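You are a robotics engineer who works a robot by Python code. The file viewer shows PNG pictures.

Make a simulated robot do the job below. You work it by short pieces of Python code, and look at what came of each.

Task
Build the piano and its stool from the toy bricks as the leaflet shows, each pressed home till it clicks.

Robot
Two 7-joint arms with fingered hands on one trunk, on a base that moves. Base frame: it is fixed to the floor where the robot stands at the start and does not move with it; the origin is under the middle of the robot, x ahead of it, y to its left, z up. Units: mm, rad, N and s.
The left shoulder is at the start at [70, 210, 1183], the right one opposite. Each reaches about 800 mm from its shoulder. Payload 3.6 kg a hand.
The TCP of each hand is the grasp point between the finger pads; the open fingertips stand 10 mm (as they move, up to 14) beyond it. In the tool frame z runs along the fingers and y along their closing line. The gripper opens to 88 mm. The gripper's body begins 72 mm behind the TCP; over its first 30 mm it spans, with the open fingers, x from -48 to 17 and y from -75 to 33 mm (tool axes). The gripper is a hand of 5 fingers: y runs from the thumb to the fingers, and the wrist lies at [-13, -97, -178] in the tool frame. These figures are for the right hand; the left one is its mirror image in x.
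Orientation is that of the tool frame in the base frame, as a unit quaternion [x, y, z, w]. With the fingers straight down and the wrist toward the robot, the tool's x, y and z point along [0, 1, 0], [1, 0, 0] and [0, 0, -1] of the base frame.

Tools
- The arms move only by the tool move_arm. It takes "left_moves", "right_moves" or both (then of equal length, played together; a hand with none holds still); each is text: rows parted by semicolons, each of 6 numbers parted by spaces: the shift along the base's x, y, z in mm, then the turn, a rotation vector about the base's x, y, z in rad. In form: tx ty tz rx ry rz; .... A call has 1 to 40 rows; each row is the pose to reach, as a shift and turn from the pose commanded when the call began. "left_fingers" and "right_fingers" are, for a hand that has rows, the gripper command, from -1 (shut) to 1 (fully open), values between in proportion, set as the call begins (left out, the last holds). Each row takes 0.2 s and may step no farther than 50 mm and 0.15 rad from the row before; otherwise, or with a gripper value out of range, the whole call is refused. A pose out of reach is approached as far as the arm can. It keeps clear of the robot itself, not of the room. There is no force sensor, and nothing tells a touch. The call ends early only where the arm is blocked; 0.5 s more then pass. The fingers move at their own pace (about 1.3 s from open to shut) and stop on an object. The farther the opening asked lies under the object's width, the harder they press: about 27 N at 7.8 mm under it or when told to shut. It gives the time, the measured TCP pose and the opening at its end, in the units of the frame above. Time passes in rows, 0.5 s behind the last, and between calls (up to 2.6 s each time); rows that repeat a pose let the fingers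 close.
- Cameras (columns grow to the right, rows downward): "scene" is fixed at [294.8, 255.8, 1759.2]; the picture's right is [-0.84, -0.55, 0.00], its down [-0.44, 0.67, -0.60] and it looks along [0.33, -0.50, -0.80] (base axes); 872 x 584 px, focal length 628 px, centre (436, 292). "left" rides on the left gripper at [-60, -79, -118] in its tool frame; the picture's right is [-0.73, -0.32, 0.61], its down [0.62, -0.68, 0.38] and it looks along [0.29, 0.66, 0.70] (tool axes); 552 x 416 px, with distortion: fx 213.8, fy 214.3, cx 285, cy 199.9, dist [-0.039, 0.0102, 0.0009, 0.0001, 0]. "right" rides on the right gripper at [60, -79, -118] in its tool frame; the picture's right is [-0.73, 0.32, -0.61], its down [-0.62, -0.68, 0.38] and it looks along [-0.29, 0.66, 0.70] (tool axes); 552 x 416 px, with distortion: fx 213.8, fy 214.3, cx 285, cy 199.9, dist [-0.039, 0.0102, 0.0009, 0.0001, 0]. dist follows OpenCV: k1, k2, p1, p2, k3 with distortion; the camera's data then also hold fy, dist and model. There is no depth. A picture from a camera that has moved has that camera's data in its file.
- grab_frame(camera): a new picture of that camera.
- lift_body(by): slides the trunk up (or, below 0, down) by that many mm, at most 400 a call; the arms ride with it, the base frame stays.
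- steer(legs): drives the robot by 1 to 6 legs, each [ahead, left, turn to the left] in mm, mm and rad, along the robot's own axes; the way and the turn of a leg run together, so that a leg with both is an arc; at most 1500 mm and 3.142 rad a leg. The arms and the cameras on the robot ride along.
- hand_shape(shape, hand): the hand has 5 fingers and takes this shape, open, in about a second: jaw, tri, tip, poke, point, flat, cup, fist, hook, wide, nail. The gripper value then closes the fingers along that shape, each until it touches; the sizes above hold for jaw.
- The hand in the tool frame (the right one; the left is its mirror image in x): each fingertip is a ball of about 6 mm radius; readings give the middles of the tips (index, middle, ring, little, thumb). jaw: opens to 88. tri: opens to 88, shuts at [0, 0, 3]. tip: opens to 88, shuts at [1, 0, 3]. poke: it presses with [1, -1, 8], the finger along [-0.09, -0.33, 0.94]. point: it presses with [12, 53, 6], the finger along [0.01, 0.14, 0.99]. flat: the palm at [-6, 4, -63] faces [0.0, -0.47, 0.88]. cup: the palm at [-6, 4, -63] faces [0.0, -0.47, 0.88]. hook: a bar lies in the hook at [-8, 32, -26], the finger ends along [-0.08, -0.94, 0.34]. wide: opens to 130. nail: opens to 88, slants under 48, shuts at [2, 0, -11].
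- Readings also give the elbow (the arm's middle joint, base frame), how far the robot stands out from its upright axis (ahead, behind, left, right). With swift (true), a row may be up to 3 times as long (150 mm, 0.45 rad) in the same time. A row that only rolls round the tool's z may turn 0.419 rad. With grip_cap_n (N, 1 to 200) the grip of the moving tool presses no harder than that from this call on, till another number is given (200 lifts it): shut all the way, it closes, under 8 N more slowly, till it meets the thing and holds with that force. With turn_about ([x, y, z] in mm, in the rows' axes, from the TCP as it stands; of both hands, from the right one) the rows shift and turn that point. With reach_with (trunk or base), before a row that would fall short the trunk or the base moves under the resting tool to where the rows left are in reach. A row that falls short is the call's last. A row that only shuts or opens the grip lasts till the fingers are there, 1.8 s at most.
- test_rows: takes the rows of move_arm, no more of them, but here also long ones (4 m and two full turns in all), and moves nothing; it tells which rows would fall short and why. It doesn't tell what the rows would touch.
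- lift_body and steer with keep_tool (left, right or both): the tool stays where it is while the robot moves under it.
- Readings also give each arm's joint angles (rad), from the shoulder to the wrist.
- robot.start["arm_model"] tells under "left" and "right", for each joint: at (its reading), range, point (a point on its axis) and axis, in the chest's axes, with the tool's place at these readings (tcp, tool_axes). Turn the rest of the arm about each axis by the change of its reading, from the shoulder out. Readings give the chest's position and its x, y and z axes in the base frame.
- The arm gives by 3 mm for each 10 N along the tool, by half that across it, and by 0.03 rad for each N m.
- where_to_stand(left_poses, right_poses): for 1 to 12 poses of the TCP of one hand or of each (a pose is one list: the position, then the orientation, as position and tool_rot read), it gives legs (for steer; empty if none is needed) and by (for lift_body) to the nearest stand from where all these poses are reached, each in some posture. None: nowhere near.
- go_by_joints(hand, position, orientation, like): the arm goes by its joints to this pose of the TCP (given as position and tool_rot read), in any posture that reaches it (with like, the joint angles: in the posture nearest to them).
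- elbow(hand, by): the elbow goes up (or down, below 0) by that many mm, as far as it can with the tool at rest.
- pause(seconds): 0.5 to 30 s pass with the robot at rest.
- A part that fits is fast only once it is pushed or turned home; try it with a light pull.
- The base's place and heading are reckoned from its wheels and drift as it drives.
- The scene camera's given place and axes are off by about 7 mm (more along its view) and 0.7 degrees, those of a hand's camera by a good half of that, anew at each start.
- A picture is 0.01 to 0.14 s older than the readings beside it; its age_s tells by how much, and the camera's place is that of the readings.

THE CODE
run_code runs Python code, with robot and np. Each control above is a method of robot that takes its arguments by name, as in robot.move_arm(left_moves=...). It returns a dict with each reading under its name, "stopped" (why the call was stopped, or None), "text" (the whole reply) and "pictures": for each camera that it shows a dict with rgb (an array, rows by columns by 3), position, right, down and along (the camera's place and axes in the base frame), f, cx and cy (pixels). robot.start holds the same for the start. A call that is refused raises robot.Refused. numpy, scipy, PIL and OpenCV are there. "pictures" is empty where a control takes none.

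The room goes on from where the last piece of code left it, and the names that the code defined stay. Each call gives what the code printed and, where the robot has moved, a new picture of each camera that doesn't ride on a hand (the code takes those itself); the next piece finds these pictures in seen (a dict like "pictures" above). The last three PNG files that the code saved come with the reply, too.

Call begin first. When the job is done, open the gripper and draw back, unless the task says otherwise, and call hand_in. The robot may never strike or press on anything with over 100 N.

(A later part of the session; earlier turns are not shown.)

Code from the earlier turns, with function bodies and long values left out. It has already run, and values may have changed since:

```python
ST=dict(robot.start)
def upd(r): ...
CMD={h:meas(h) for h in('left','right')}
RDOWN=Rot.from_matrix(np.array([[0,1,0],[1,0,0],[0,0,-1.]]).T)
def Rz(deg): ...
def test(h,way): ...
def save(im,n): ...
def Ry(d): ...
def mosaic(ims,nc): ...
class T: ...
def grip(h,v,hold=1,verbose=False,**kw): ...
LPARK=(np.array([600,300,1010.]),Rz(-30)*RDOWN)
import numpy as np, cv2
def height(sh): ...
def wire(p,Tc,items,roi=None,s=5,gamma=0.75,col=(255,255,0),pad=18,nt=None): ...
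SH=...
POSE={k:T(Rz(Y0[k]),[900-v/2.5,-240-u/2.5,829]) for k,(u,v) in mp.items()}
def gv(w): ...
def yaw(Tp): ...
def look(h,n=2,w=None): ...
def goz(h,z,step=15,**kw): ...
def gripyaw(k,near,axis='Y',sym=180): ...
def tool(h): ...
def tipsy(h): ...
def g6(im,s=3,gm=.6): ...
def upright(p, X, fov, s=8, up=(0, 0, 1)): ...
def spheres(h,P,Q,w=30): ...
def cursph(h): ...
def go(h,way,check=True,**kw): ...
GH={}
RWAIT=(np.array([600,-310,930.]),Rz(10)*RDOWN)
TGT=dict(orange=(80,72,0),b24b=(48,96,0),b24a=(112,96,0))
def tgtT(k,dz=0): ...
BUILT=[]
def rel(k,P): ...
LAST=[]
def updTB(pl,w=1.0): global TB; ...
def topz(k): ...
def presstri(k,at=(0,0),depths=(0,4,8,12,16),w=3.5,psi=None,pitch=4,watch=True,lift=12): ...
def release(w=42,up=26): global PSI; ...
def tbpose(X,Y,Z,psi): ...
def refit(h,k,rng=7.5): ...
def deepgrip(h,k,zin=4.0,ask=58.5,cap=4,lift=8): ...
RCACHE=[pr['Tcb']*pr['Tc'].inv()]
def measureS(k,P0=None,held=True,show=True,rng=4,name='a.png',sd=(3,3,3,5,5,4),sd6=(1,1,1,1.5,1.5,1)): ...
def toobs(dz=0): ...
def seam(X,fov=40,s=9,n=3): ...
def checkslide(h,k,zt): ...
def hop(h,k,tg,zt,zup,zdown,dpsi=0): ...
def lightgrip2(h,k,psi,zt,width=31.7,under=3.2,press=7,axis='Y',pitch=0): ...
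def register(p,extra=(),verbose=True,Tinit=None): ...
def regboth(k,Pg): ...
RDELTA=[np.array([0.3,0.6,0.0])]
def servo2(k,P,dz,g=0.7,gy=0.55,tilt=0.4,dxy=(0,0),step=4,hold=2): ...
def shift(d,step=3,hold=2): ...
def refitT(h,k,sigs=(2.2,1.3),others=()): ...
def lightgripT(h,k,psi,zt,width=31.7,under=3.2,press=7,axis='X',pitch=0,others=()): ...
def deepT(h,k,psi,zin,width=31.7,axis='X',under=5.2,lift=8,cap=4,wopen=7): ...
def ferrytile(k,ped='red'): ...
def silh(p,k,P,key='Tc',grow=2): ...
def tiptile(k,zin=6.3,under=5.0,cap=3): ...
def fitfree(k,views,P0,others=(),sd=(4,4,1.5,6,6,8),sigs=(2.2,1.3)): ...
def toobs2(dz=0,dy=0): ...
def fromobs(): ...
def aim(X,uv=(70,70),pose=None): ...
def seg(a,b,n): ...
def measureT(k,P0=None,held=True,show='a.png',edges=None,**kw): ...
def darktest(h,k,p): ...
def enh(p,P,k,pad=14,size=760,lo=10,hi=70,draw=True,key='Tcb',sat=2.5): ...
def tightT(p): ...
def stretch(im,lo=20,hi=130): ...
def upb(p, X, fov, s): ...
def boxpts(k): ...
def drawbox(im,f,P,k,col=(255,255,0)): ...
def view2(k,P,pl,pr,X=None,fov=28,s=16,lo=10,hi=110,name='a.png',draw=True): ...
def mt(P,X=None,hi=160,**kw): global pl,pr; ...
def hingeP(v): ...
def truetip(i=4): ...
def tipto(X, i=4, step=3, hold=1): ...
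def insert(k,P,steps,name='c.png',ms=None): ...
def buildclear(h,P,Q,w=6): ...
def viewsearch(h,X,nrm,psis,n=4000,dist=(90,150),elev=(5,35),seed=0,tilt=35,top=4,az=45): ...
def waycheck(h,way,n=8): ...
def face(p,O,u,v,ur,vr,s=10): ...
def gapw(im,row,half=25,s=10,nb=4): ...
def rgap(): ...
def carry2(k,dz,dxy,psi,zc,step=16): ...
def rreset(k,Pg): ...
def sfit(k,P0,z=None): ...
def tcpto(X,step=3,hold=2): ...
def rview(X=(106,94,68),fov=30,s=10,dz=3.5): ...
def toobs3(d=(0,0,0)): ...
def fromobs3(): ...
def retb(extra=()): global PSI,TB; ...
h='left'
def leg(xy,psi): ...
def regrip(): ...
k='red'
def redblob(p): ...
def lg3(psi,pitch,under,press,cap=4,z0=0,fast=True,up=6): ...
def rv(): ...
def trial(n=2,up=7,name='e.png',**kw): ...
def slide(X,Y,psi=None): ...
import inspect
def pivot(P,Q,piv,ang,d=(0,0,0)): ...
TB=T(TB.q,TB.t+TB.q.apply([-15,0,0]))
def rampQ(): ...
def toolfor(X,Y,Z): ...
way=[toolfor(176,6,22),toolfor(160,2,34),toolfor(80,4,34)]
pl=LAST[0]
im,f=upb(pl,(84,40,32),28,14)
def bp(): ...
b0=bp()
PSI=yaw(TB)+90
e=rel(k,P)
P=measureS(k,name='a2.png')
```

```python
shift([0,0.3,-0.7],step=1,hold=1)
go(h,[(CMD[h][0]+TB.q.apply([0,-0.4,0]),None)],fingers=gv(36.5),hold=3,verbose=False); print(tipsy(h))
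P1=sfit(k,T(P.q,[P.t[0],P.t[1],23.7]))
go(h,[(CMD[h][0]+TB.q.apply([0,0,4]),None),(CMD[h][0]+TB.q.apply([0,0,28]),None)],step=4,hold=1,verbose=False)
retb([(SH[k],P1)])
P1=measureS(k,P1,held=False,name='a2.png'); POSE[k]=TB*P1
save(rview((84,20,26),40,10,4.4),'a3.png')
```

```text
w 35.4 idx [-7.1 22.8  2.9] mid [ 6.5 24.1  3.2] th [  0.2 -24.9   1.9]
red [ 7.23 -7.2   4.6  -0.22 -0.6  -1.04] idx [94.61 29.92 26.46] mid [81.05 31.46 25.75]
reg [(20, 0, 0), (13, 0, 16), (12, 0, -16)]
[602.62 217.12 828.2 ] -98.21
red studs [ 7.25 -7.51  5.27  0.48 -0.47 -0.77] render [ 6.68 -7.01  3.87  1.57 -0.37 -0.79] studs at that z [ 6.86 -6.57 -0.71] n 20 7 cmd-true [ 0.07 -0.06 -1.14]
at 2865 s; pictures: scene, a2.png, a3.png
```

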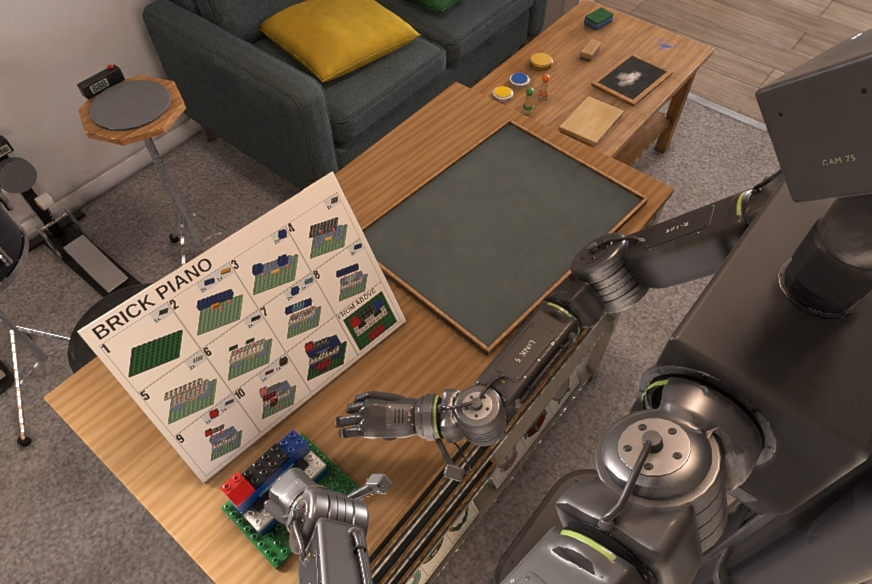

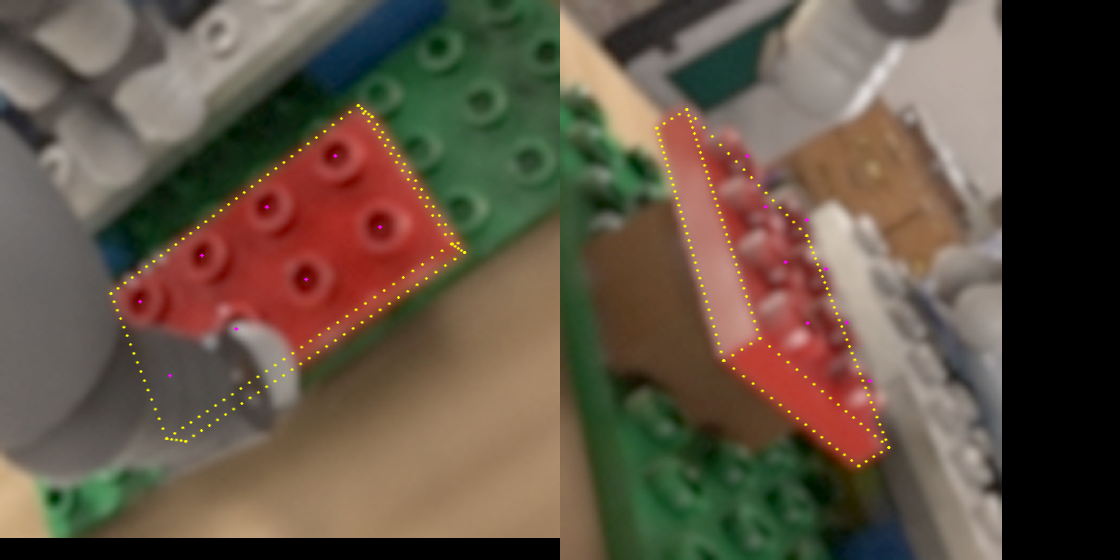

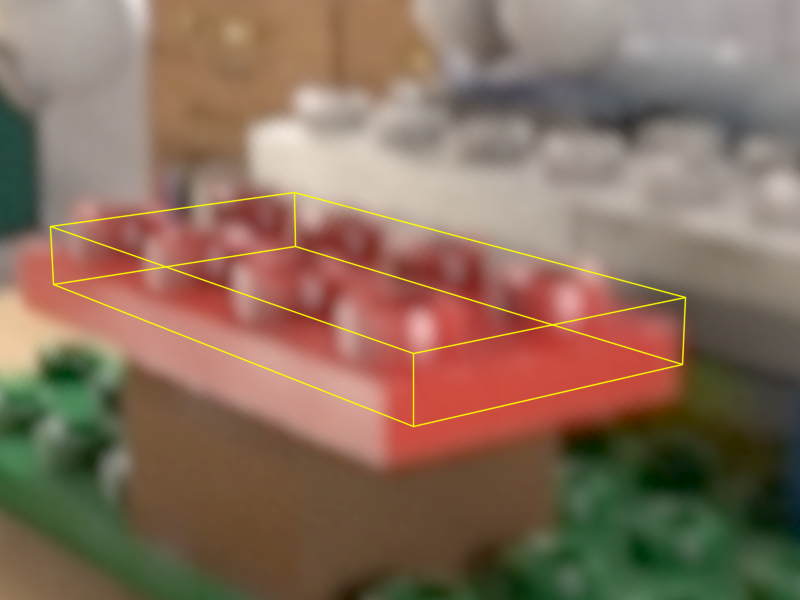

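```python
zb=TB.t[2]+23.6
Pc=np.r_[POSE[k].t[:2],zb+34]; Qe=Rz(PSI-90)*RDOWN
print(waycheck(h,[(Pc,Qe)]))
sv=TGT[k]; 
for a in (0,20,45,70,90):
    print(a,np.round(buildclear(h,Pc,Rz(PSI-a)*RDOWN,w=37),1))
for z in (34,20,5.5):
    Pz=np.r_[POSE[k].t[:2],zb+z]; A,r=spheres(h,Pz,Qe,w=80); B,s=cursph('right'); print(z,(np.linalg.norm(A[:,None]-B[None],axis=2)-r[:,None]-s[None]).min())
def buildclear2(h,P,Q,w):
    A,r=spheres(h,P,Q,w=w); A=TB.inv()(A); d={}
    for n in BUILT:
        lo,hi=(np.array(TGT[n])-[8*SH[n][0],8*SH[n][1],0],np.array(TGT[n])+[8*SH[n][0],8*SH[n][1],height(SH[n])+4.5])
        d[n]=round((np.linalg.norm(np.maximum(0,np.maximum(np.array(lo)-A,A-np.array(hi))),axis=1)-r).min(),1)
    return sorted(d.items(),key=lambda x:x[1])[:3]
for X,Y,z,w in [(87,9,29,73),(80,16,28,64),(80,16,28,76)]: print(buildclear2(h,*tbpose(X,Y,z,PSI-90),w))
print(test(h,[(Pc,Qe),(np.r_[Pc[:2],zb+5],None)])[:80])
```

```text
[107.  54.  12.  49.  26.]
0 [11.5 50. ]
20 [12.3 50. ]
45 [13.5 50. ]
70 [13.5 50. ]
90 [13.5 50. ]
34 18.229355237159893
20 23.16799904076906
5.5 27.071517651694826
[('brown', np.float64(11.2)), ('white2', np.float64(13.6)), ('grey2', np.float64(17.1))]
[('white2', np.float64(7.1)), ('brown', np.float64(8.4)), ('grey2', np.float64(11.2))]
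[('white2', np.float64(7.1)), ('grey2', np.float64(11.2)), ('brown', np.float64(14.3))]
every row is in reach
left fingertips at the last pose, as now bent (base frame)
at 2865 s; pictures: scene
```

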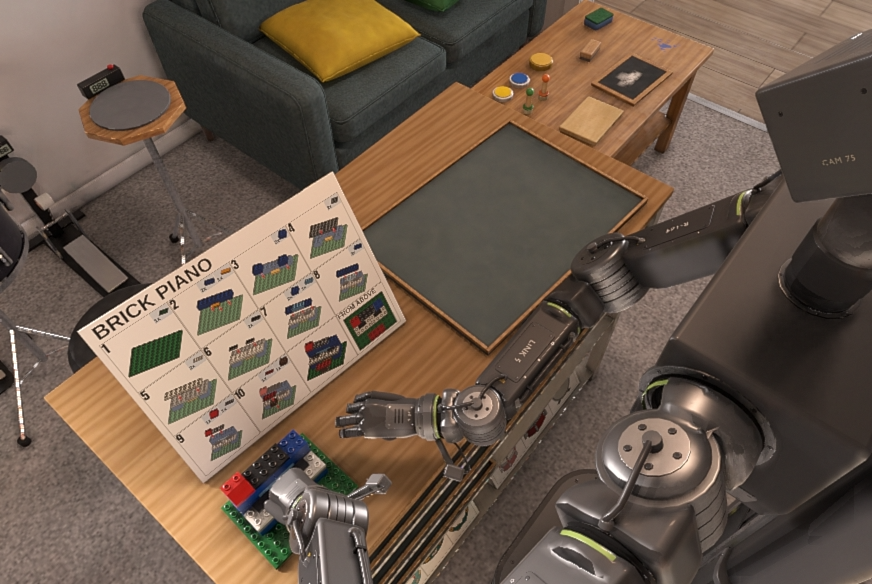

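```python
go('right',[(CMD['right'][0]+[0,-20,0],None)],step=15,hold=1,verbose=False); RCACHE[:]=[]
go(h,[(Pc,None),(Pc,Qe)],step=10,astep=0.12,verbose=False)
go(h,[(np.r_[Pc[:2],zb+26],Qe)],fingers=gv(78),hold=4,grip_cap_n=200,verbose=False)
POSE[k]=T(Rz(yaw(POSE[k])),np.r_[POSE[k].t[:2],zb])
p=retb([(SH[k],TB.inv()*POSE[k])]); refit(h,k); print(TB.inv()*POSE[k],tipsy(h))
save(wire(p,p['Tcb'],[(SH[k],TB.inv()*POSE[k])],s=2.5,gamma=.7,pad=70),'a1.png')
save(seam((84,20,30),55,8),'a2.png')
```

```text
reg [(19, 0, 0), (14, 0, 16), (12, 16, 0)]
[601.84 216.65 828.2 ] -98.29
red studs [7] score [np.float32(0.53)] px 0.18 d [ 0. -0.  0.  0. -0.  0.]
T(t=[86.75  8.84 23.6 ], ypr=[-1.14  0.    0.  ]) w 79.5 idx [-6.9 44.8  4.8] mid [ 6.5 45.6  3.6] th [  0.6 -46.2   2.9]
at 2870 s; pictures: scene, a1.png, a2.png
```

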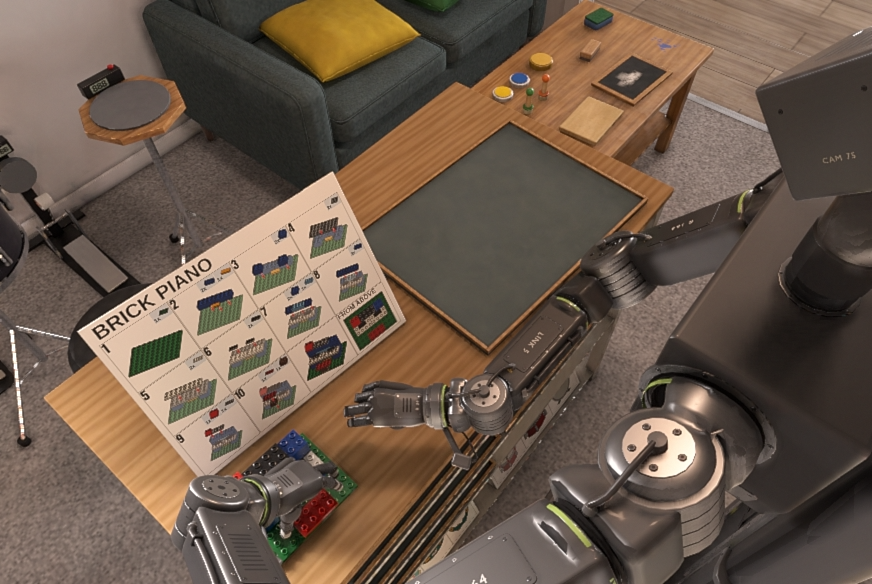

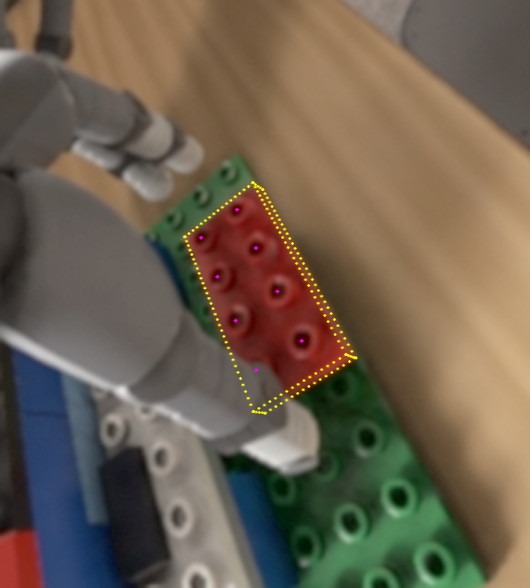

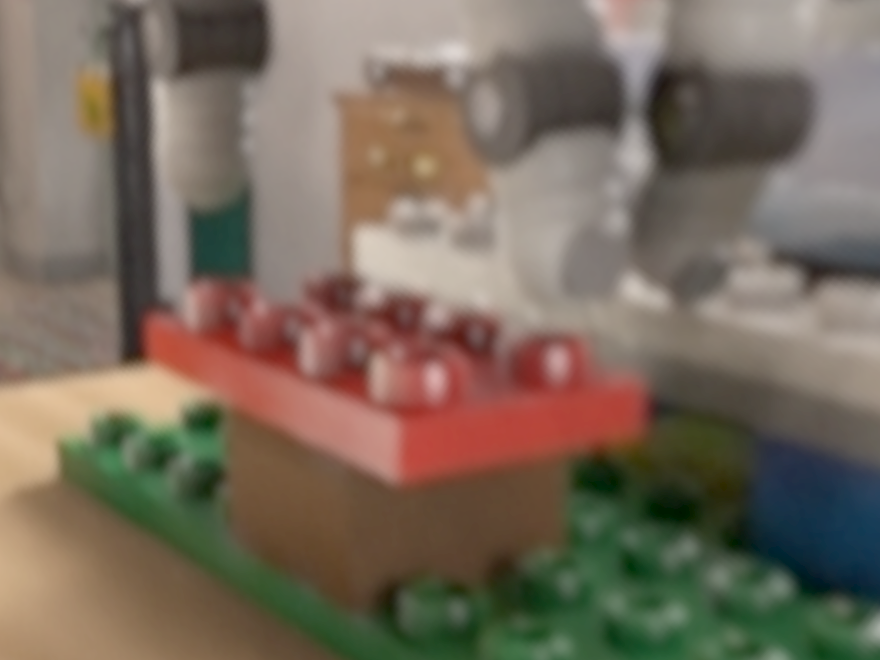

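```python
psi=gripyaw(k,PSI-90,'X'); print(psi)
go(h,[(np.r_[POSE[k].t[:2],zb+20],Rz(psi)*RDOWN)],fingers=gv(72.7),hold=2,verbose=False)
p=deepgrip(h,k,zin=5.5,ask=63.7-5.2,lift=3)
rreset(k,TB.inv()*tool(h)*GH[h])
P=measureS(k,name='a3.png')
save(seam((84,20,30),55,8),'a4.png')
```

```text
-99.43316558520195
t  in tool [ 0.44 -0.57  4.98] world T(t=[598.57 129.74 855.32], ypr=[-98.62   0.78  -0.89]) | w 59.1 idx [-7.8 36.2  3. ] mid [ 8.5 36.2  3.1] th [  0.3 -38.4   2.1]
(0, 0, 0) 6 [ 0.32  0.49 -0.47]
(0, -3, -2) 0 [-0. -3. -2.]
(0, -3, 0) 1 [-0. -3.  0.]
(0, -3, 2) 0 [-0. -3.  2.]
(0, 0, -2) 1 [-0. -0. -2.]
(0, 0, 2) 0 [-0. -0.  2.]
(0, 3, -2) 6 [-0.5   1.16 -0.87]
(0, 3, 0) 0 [-0.  3.  0.]
(0, 3, 2) 9 [1.71 3.14 3.24]
red studs [ 6.18 -6.94  8.24 -0.94  0.73 -0.27] render [ 5.83 -7.49  9.15 -1.56  1.04 -0.73] studs at that z [ 5.51 -7.5  -0.18] n 16 9 cmd-true [ 0.3   0.23 -0.33]
at 2876 s; pictures: scene, a3.png, a4.png
```

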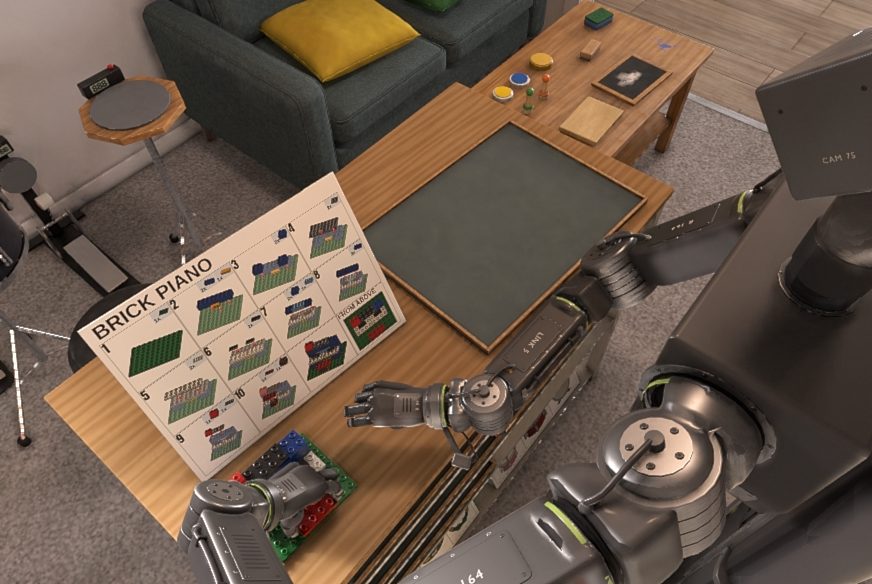

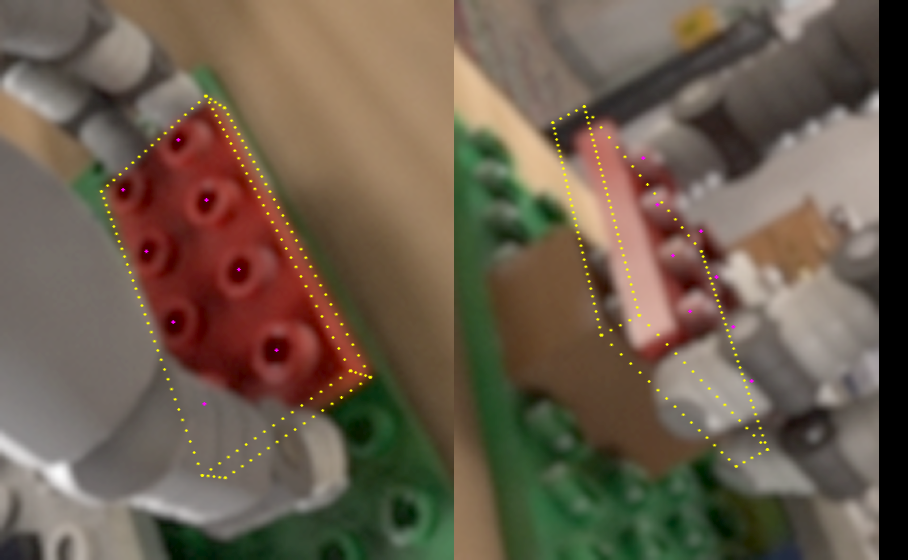

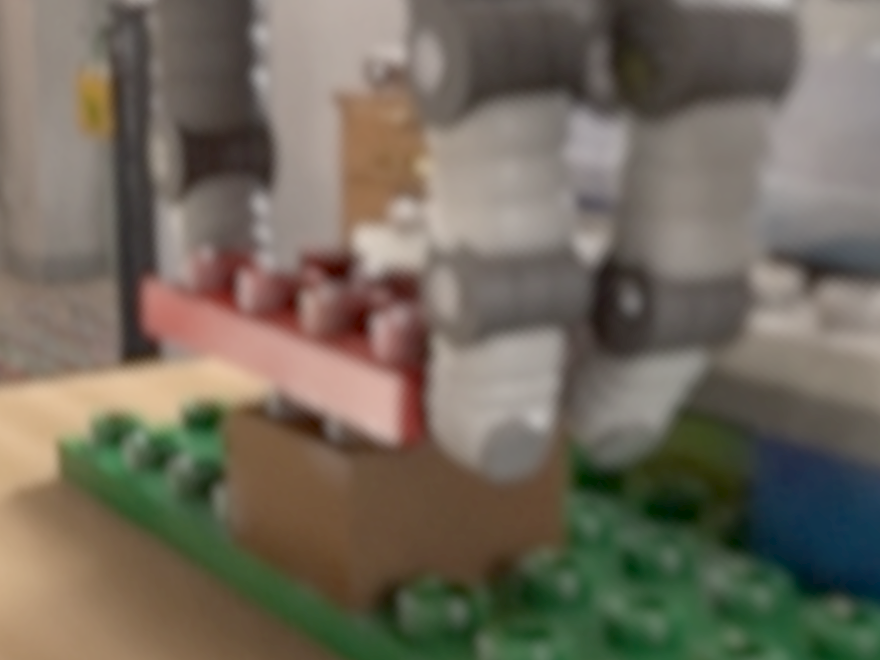

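```python
RDELTA[0]=np.array([0.2,0.2,-0.2]); RCACHE[:]=[]
GH[h]=T(GH[h].q,GH[h].t+[0,0,0.6])
P=measureS(k,name='a3.png'); print(RDELTA)
pr=LAST[1]; im,f=upb(pr,(84,14,24),50,9); im=g6(im,1); im=drawbox(im,f,tgtT('brown'),'brown'); im=drawbox(im,f,P,k); save(im,'a5.png')
```

```text
red studs [ 5.9  -7.1   8.57 -1.04  1.04 -0.18] render [ 7.05 -6.78  7.26 -1.86  0.39 -0.68] studs at that z [ 6.84 -6.69 -0.44] n 16 6 cmd-true [ 0.3   0.22 -0.33]
[array([ 1.52,  0.66, -1.02])]
at 2876 s; pictures: a3.png, a5.png
```

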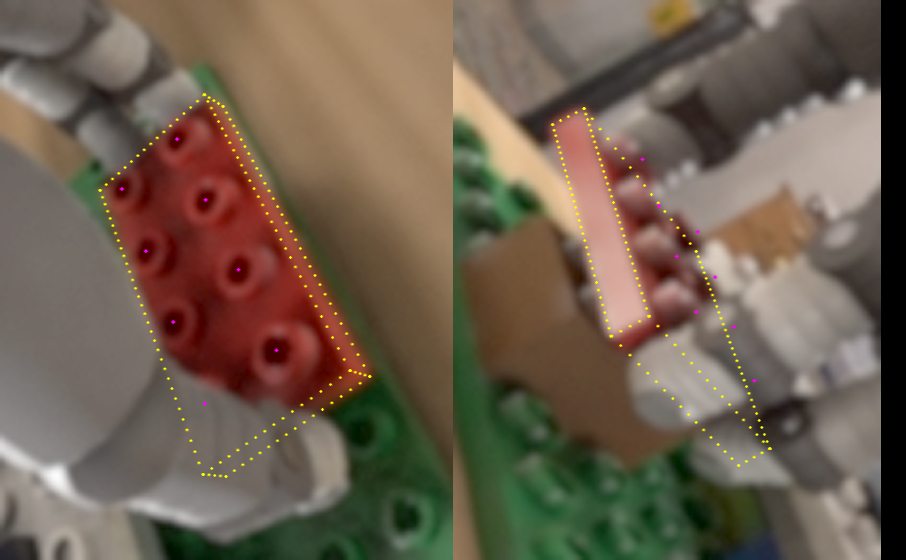

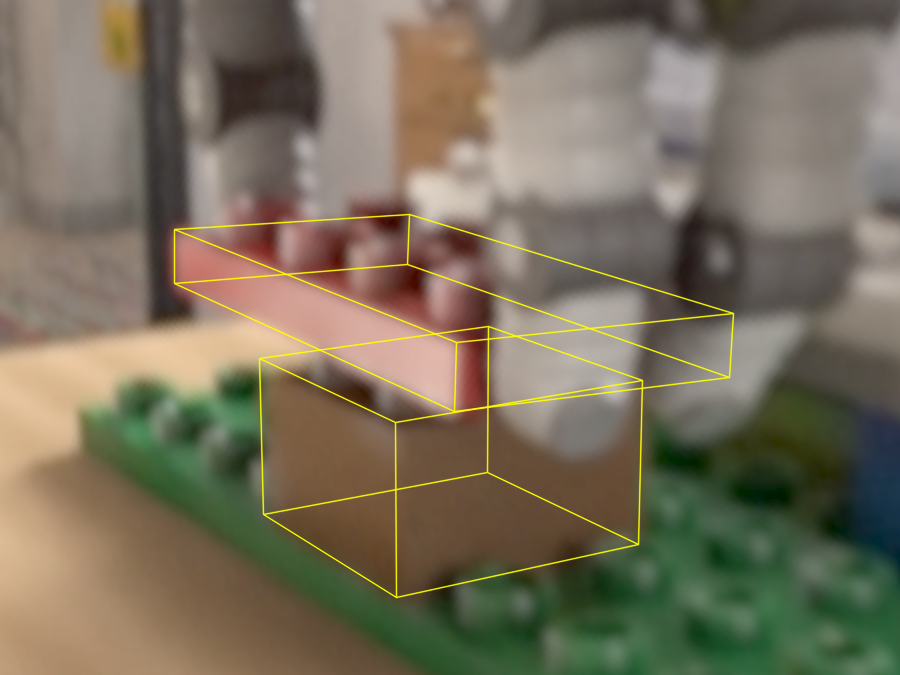

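```python
P,ok=insert(k,P,[(7.2,(0,0)),(5.8,(0,0))],name='c.png'); print(ok,rel(k,P),tipsy(h))
pr=LAST[1]; im,f=upb(pr,(84,14,24),50,9); im=g6(im,1); im=drawbox(im,f,tgtT('brown'),'brown'); im=drawbox(im,f,tgtT(k,3.5),k); save(im,'a4.png')
```

```text
red studs [-0.33 -1.15  8.23 -0.72  0.46 -0.32] render [ 0.36 -1.07  7.41 -0.17 -0.05 -0.84] studs at that z [ 0.33 -0.62 -0.48] n 16 6 cmd-true [ 0.2   0.89 -0.47]
red studs [-0.07  0.83  6.53 -0.67 -0.05 -0.56] render [ 0.42  0.87  5.92 -0.87 -0.21 -0.95] studs at that z [ 0.34  1.09 -0.67] n 16 0 cmd-true [ 0.02 -0.33 -0.69]
red studs [-0.38 -0.43  6.38 -0.62 -0.24 -0.56] render [-0.11 -0.5   6.01 -0.04 -0.23 -0.92] studs at that z [-0.13 -0.12 -0.6 ] n 15 6 cmd-true [ 0.34  0.33 -1.54]
red studs [ 0.32  0.22  3.5   0.83 -0.4  -0.29] render [ 0.38  0.05  3.03  0.51  0.13 -0.3 ] studs at that z [ 0.47  0.34 -0.18] n 14 1 cmd-true [-0.19 -0.2  -1.18]
True [ 0.43  0.2   3.04  0.51  0.12 -0.24] w 59.3 idx [-7.8 36.2  3. ] mid [ 8.5 36.2  3.1] th [  0.3 -38.4   2.1]
at 2880 s; pictures: scene, c.png, a4.png
```

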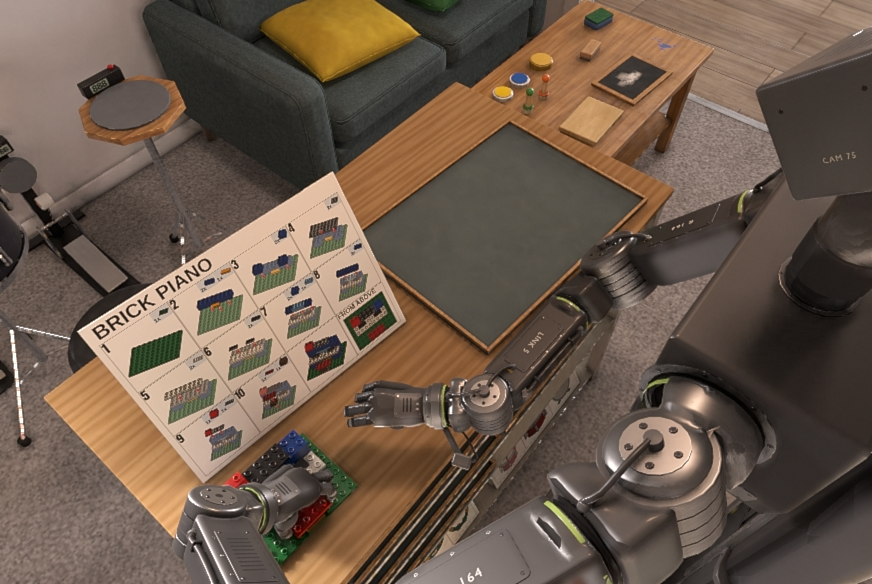

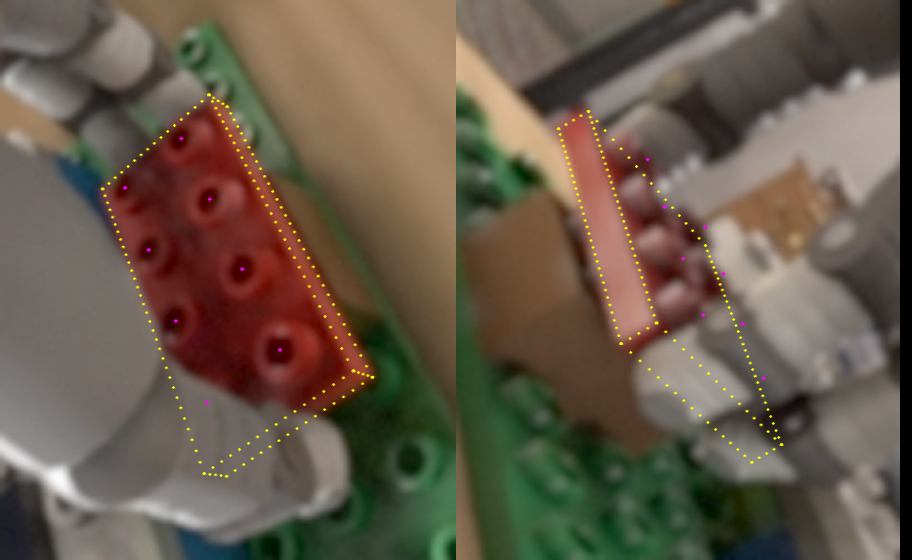

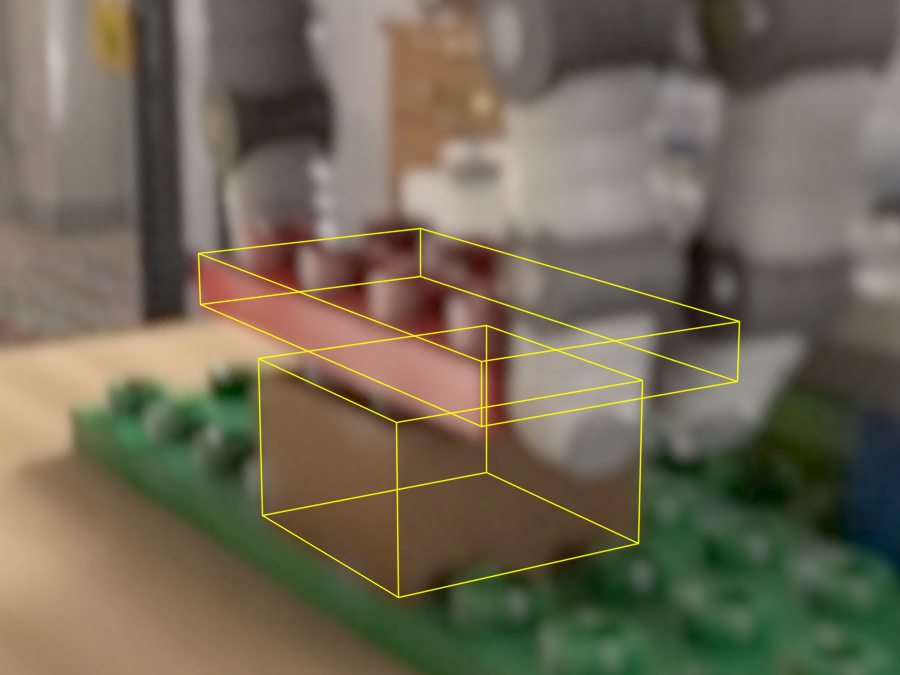

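```python
release(74,24)
retb([(SH[k],tgtT(k,3.5))])
P=measureS(k,tgtT(k,3.5),held=False,name='c.png')
pr=LAST[1]; p=look('right',4); p['Tcb']=pr['Tcb']; im,f=upb(p,(84,14,24),45,10); im=g6(im,1); save(im.copy(),'a1.png'); im=drawbox(im,f,tgtT('brown'),'brown'); im=drawbox(im,f,tgtT(k,3.5),k); save(im,'a2.png')
```

```text
reg [(20, 0, 0), (14, 0, 16), (13, 16, 0)]
[602.01 216.2  828.2 ] -98.07
red studs [-0.97 -0.12  4.97  1.95  1.18  0.29] render [ 0.44  0.41  3.03  1.39  0.28 -0.13] studs at that z [ 0.3   0.63 -0.11] n 20 7 cmd-true [ 0.04 -0.16 -0.83]
at 2883 s; pictures: scene, c.png, a1.png, a2.png
```

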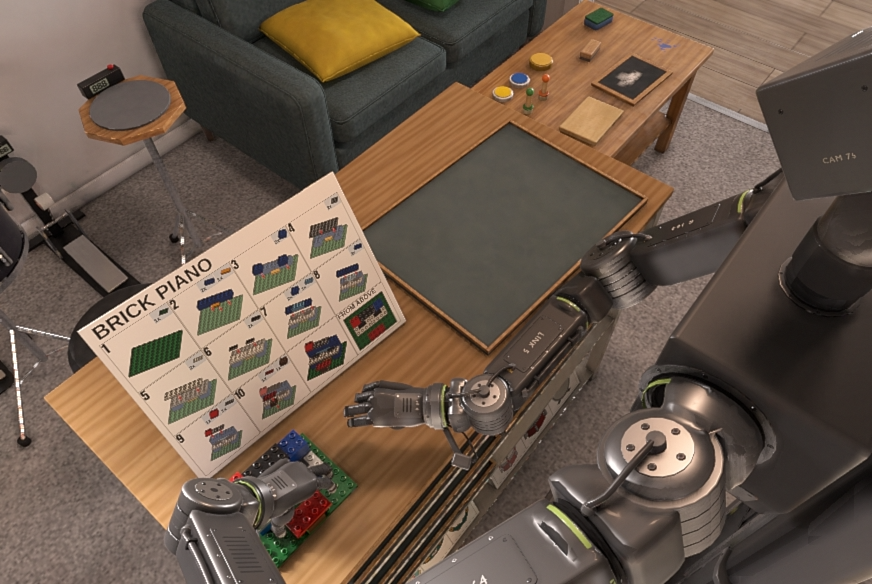

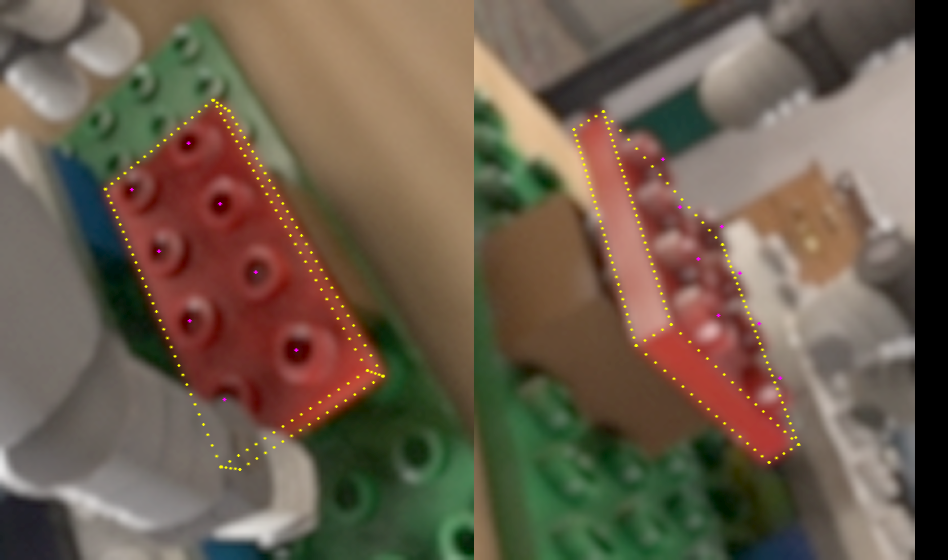

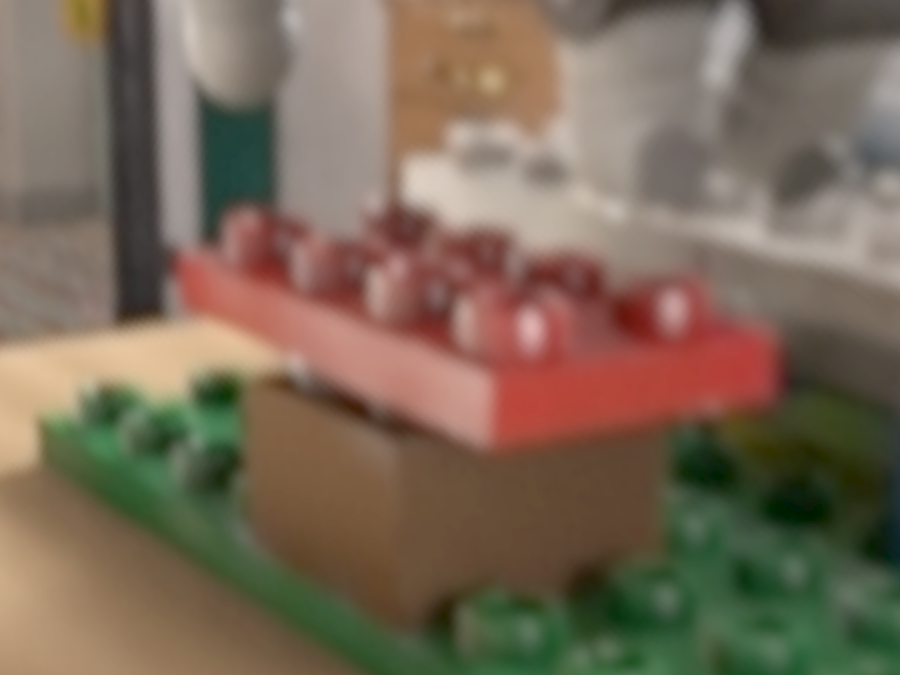

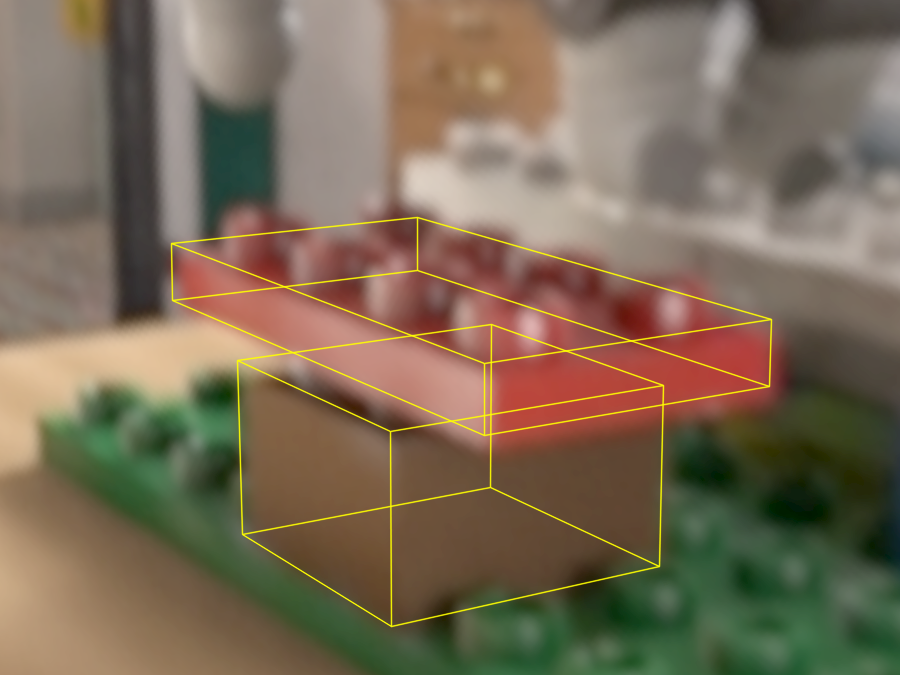

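```python
goz(h,CMD[h][0][2]+14,step=10,verbose=False)
upd(robot.hand_shape(shape='tip',hand=h))
grip(h,gv(3.5),hold=6,grip_cap_n=200); print(tipsy(h),ST['left_fingertips'])
print(topz(k), buildclear2(h,*tbpose(80,16,25.6+8.5+2,PSI-90),4))
r=presstri(k,(0,0),(-3,0,3,6,9),3.5,psi=PSI-90,pitch=2)
print(type(r))
if isinstance(r,list): save(mosaic(r,3),'a3.png')
```

```text
w 2.8 idx [-0.8  8.4  3.5] mid [  7.   -2.8 -39.8] th [ 0.  -8.9  3.6] [[-0.8, 8.4, 3.5], [7.0, -2.8, -39.8], [21.0, -6.5, -45.5], [30.1, -7.5, -52.1], [0.0, -8.9, 3.6]]
858.4044255042459 [('brown', np.float64(-1.6)), ('white2', np.float64(12.4)), ('blk', np.float64(16.6))]
red (0, 0) d-3: z+2.5 F-2 | d0: z+1.4 F5 | d3: z-0.4 F9 | d6: z-0.5 F18 | d9: z-0.5 F28 | w 3.6 idx [-0.6  7.9  4.1] mid [  7.   -2.8 -39.8] th [-0.3 -9.1  2.3]
<class 'list'>
at 2897 s; pictures: scene, a3.png
```

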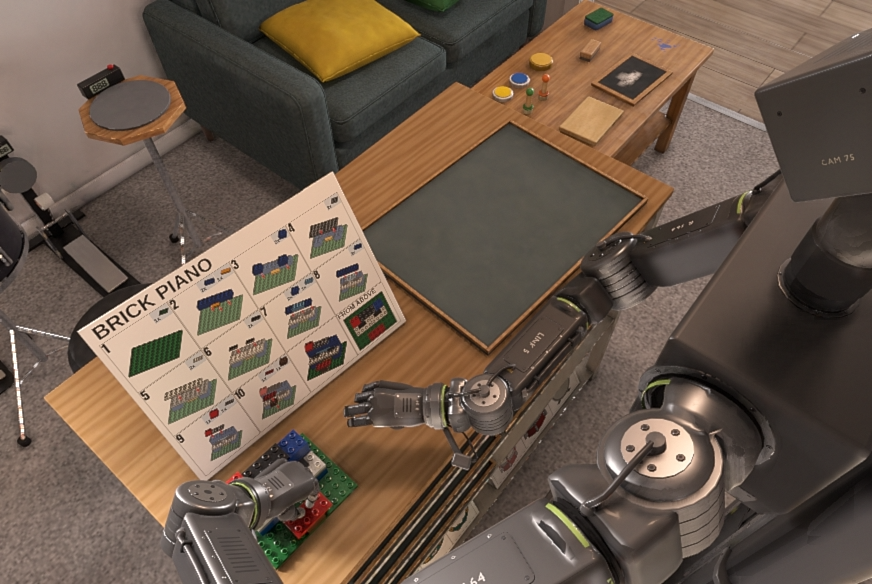

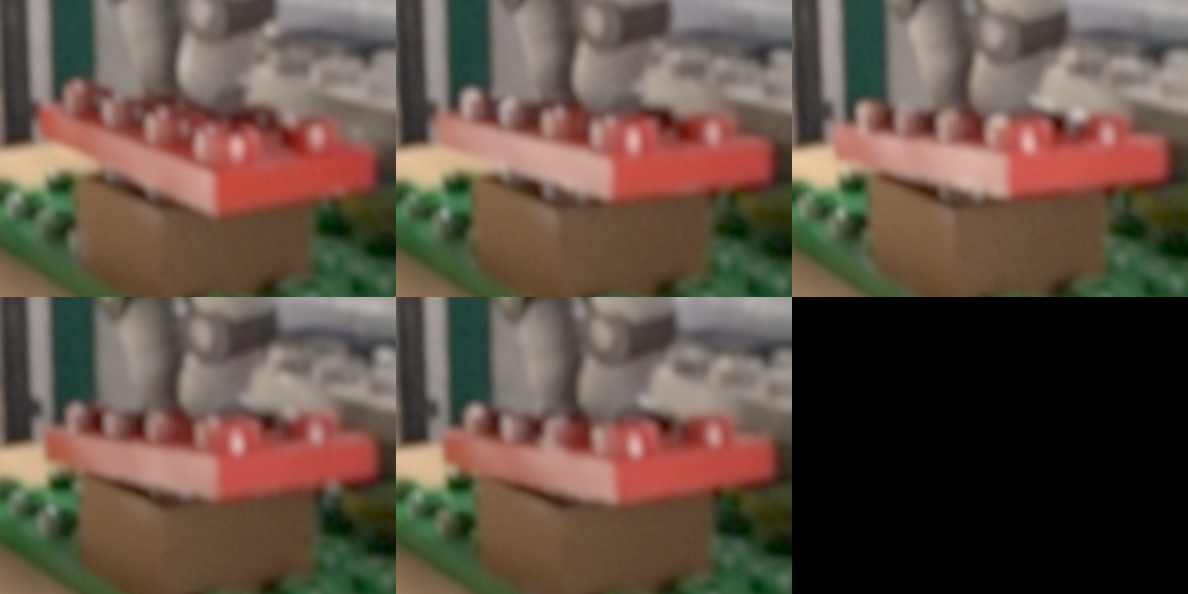

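```python
retb([(SH[k],tgtT(k,1.5))])
P=measureS(k,tgtT(k,1.5)*T(Ry(-4)),held=False,name='c.png',sd6=(1,1,1.5,2,3,1))
pr=LAST[1]; p=look('right',4); p['Tcb']=pr['Tcb']; im,f=upb(p,(84,14,24),45,10); im=g6(im,1); save(im.copy(),'a1.png'); im=drawbox(im,f,tgtT('brown'),'brown'); im=drawbox(im,f,tgtT(k,0),k); save(im,'a2.png')
print(TB.inv()*tool(h), truetip(0),truetip(4))
```

```text
reg [(22, 0, 0), (14, 0, 16), (14, 16, 0)]
[602.49 216.51 828.2 ] -98.31
red studs [ 1.46  1.58 -0.64  3.62 -3.28  0.06] render [ 0.58  0.22 -0.9   1.6  -0.58 -0.49] studs at that z [ 0.65  0.64 -0.42] n 22 6 cmd-true [ 0.02 -0.08 -0.58]
T(t=[80.02 15.9  50.7 ], ypr=[ 90.24   0.   178.  ]) [88.   15.81 48.67] [71.17 15.44 49.07]
at 2897 s; pictures: c.png, a1.png, a2.png
```

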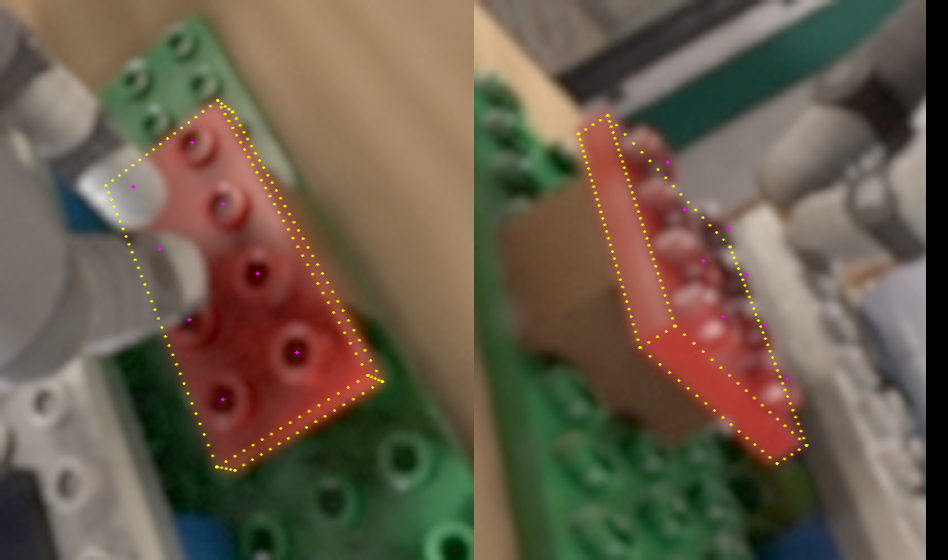

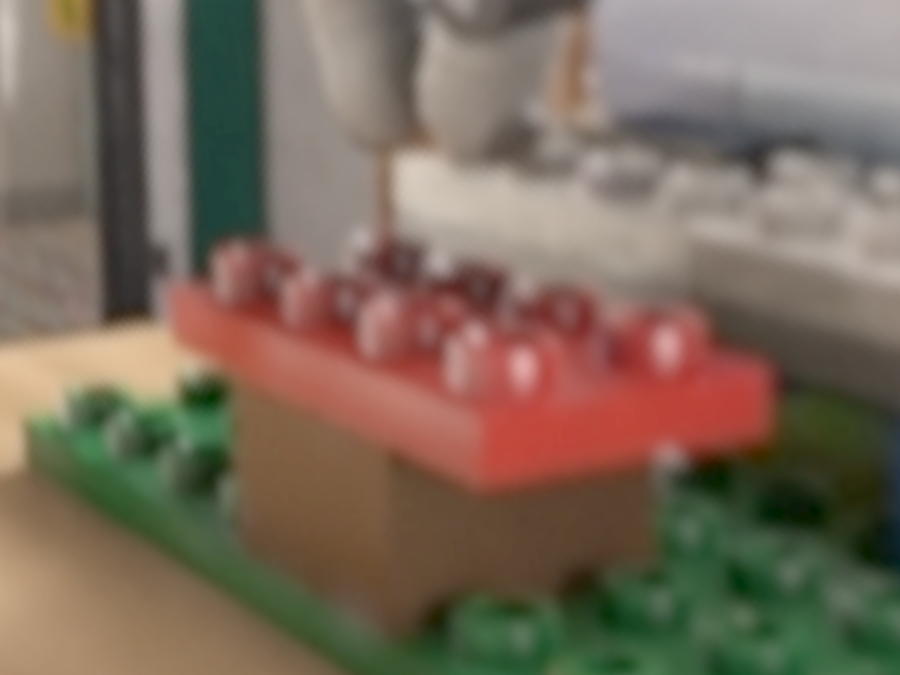

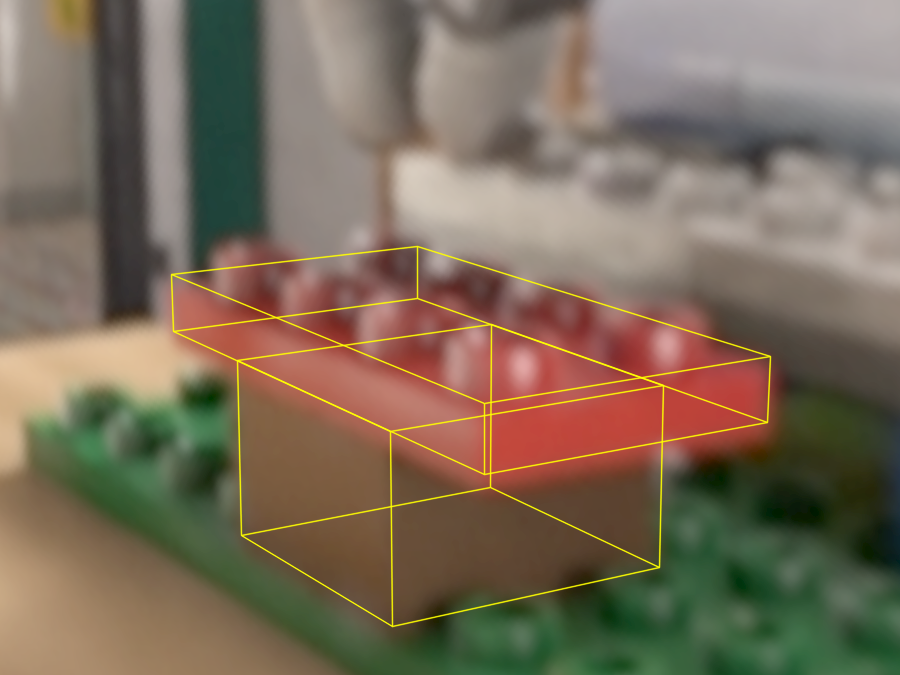

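```python
r=presstri(k,(3,0),(0,4,8,11),3.5,psi=PSI-90,pitch=4)
r.append(g6(upright(look('right',2),TB(np.array(TGT[k],float)+[0,0,3.2]),36,5.5),1))
save(mosaic(r,3),'a3.png')
retb([(SH[k],tgtT(k,0))])
P=measureS(k,tgtT(k,0),held=False,name='c.png',sd6=(1,1,1.5,2,3,1))
```

```text
red (3, 0) d0: z+0.3 F1 | d4: z-0.8 F11 | d8: z-0.8 F24 | d11: z-1.1 F33 | w 3.8 idx [-0.2  7.9  2.9] mid [  7.   -2.8 -39.8] th [-0.3 -6.6  2.3]
reg [(23, 0, 0), (16, 0, 16), (16, 16, 0)]
[602.72 217.61 828.2 ] -98.26
red studs [ 0.98  1.28 -0.58  2.8  -2.06  0.56] render [ 0.33  0.06 -0.61  0.79 -0.26 -0.34] studs at that z [0.44 0.78 0.74] n 23 0 cmd-true [ 0.02  0.03 -1.28]
at 2905 s; pictures: scene, a3.png, c.png
```

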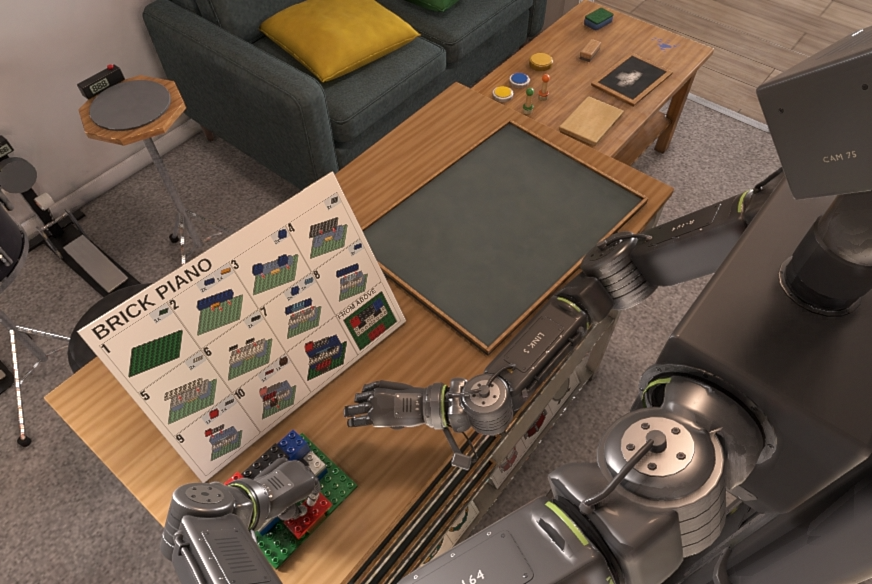

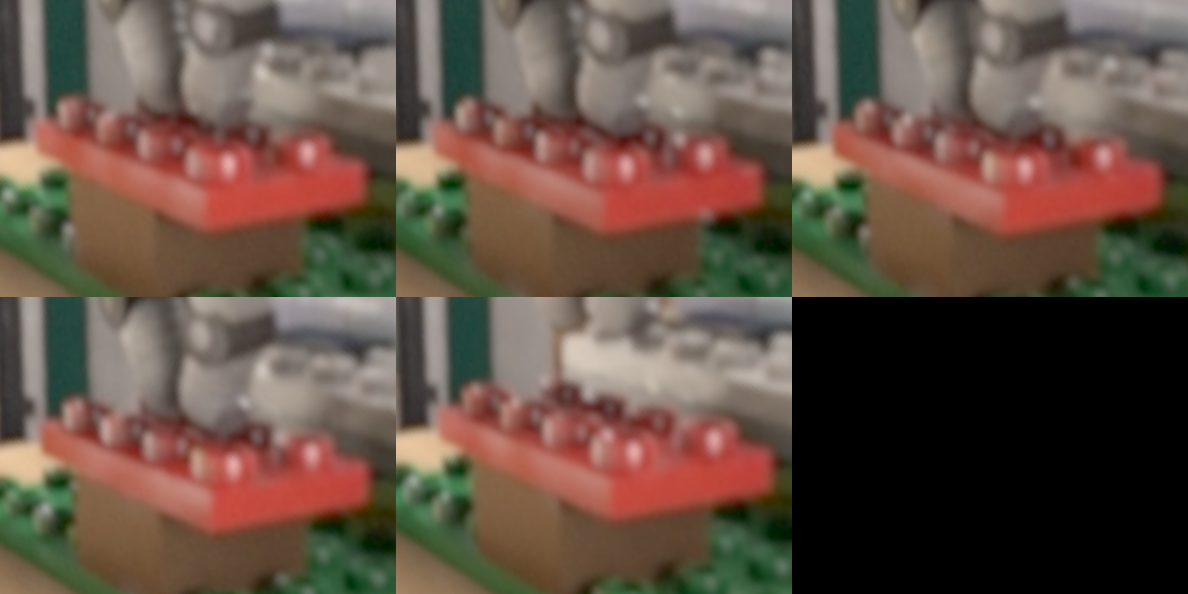

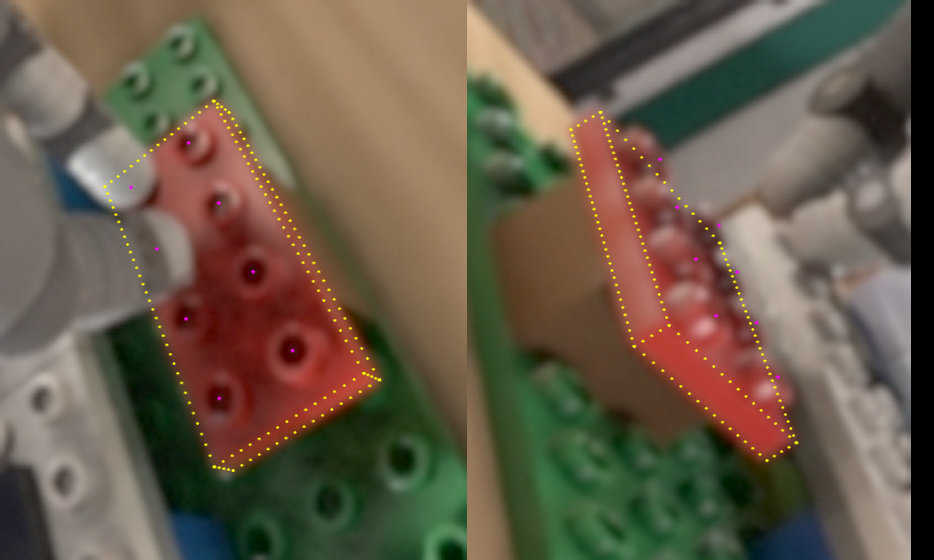

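```python
if 'red' not in BUILT: BUILT.append('red')
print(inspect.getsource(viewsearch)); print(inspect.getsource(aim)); print(LPARK,RWAIT)
way=[(CMD[h][0]+TB.q.apply([0,-15,45]),None),(TB(np.array([45,-15,105.])),Rz(PSI-20)*RDOWN)]
print(waycheck(h,way)); go(h,way,step=15,astep=0.1,hold=2)
p=retb()
im,f=upb(p,(80,60,25),105,5); save(g6(im,1),'a1.png')
save(seam((90,60,35),95,5.5,4),'a2.png')
```

```text
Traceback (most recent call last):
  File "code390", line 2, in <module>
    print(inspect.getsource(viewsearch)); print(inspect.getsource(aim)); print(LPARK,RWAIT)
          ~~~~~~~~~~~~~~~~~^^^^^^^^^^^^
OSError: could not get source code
at 2905 s; pictures: none, as the robot has not moved
```

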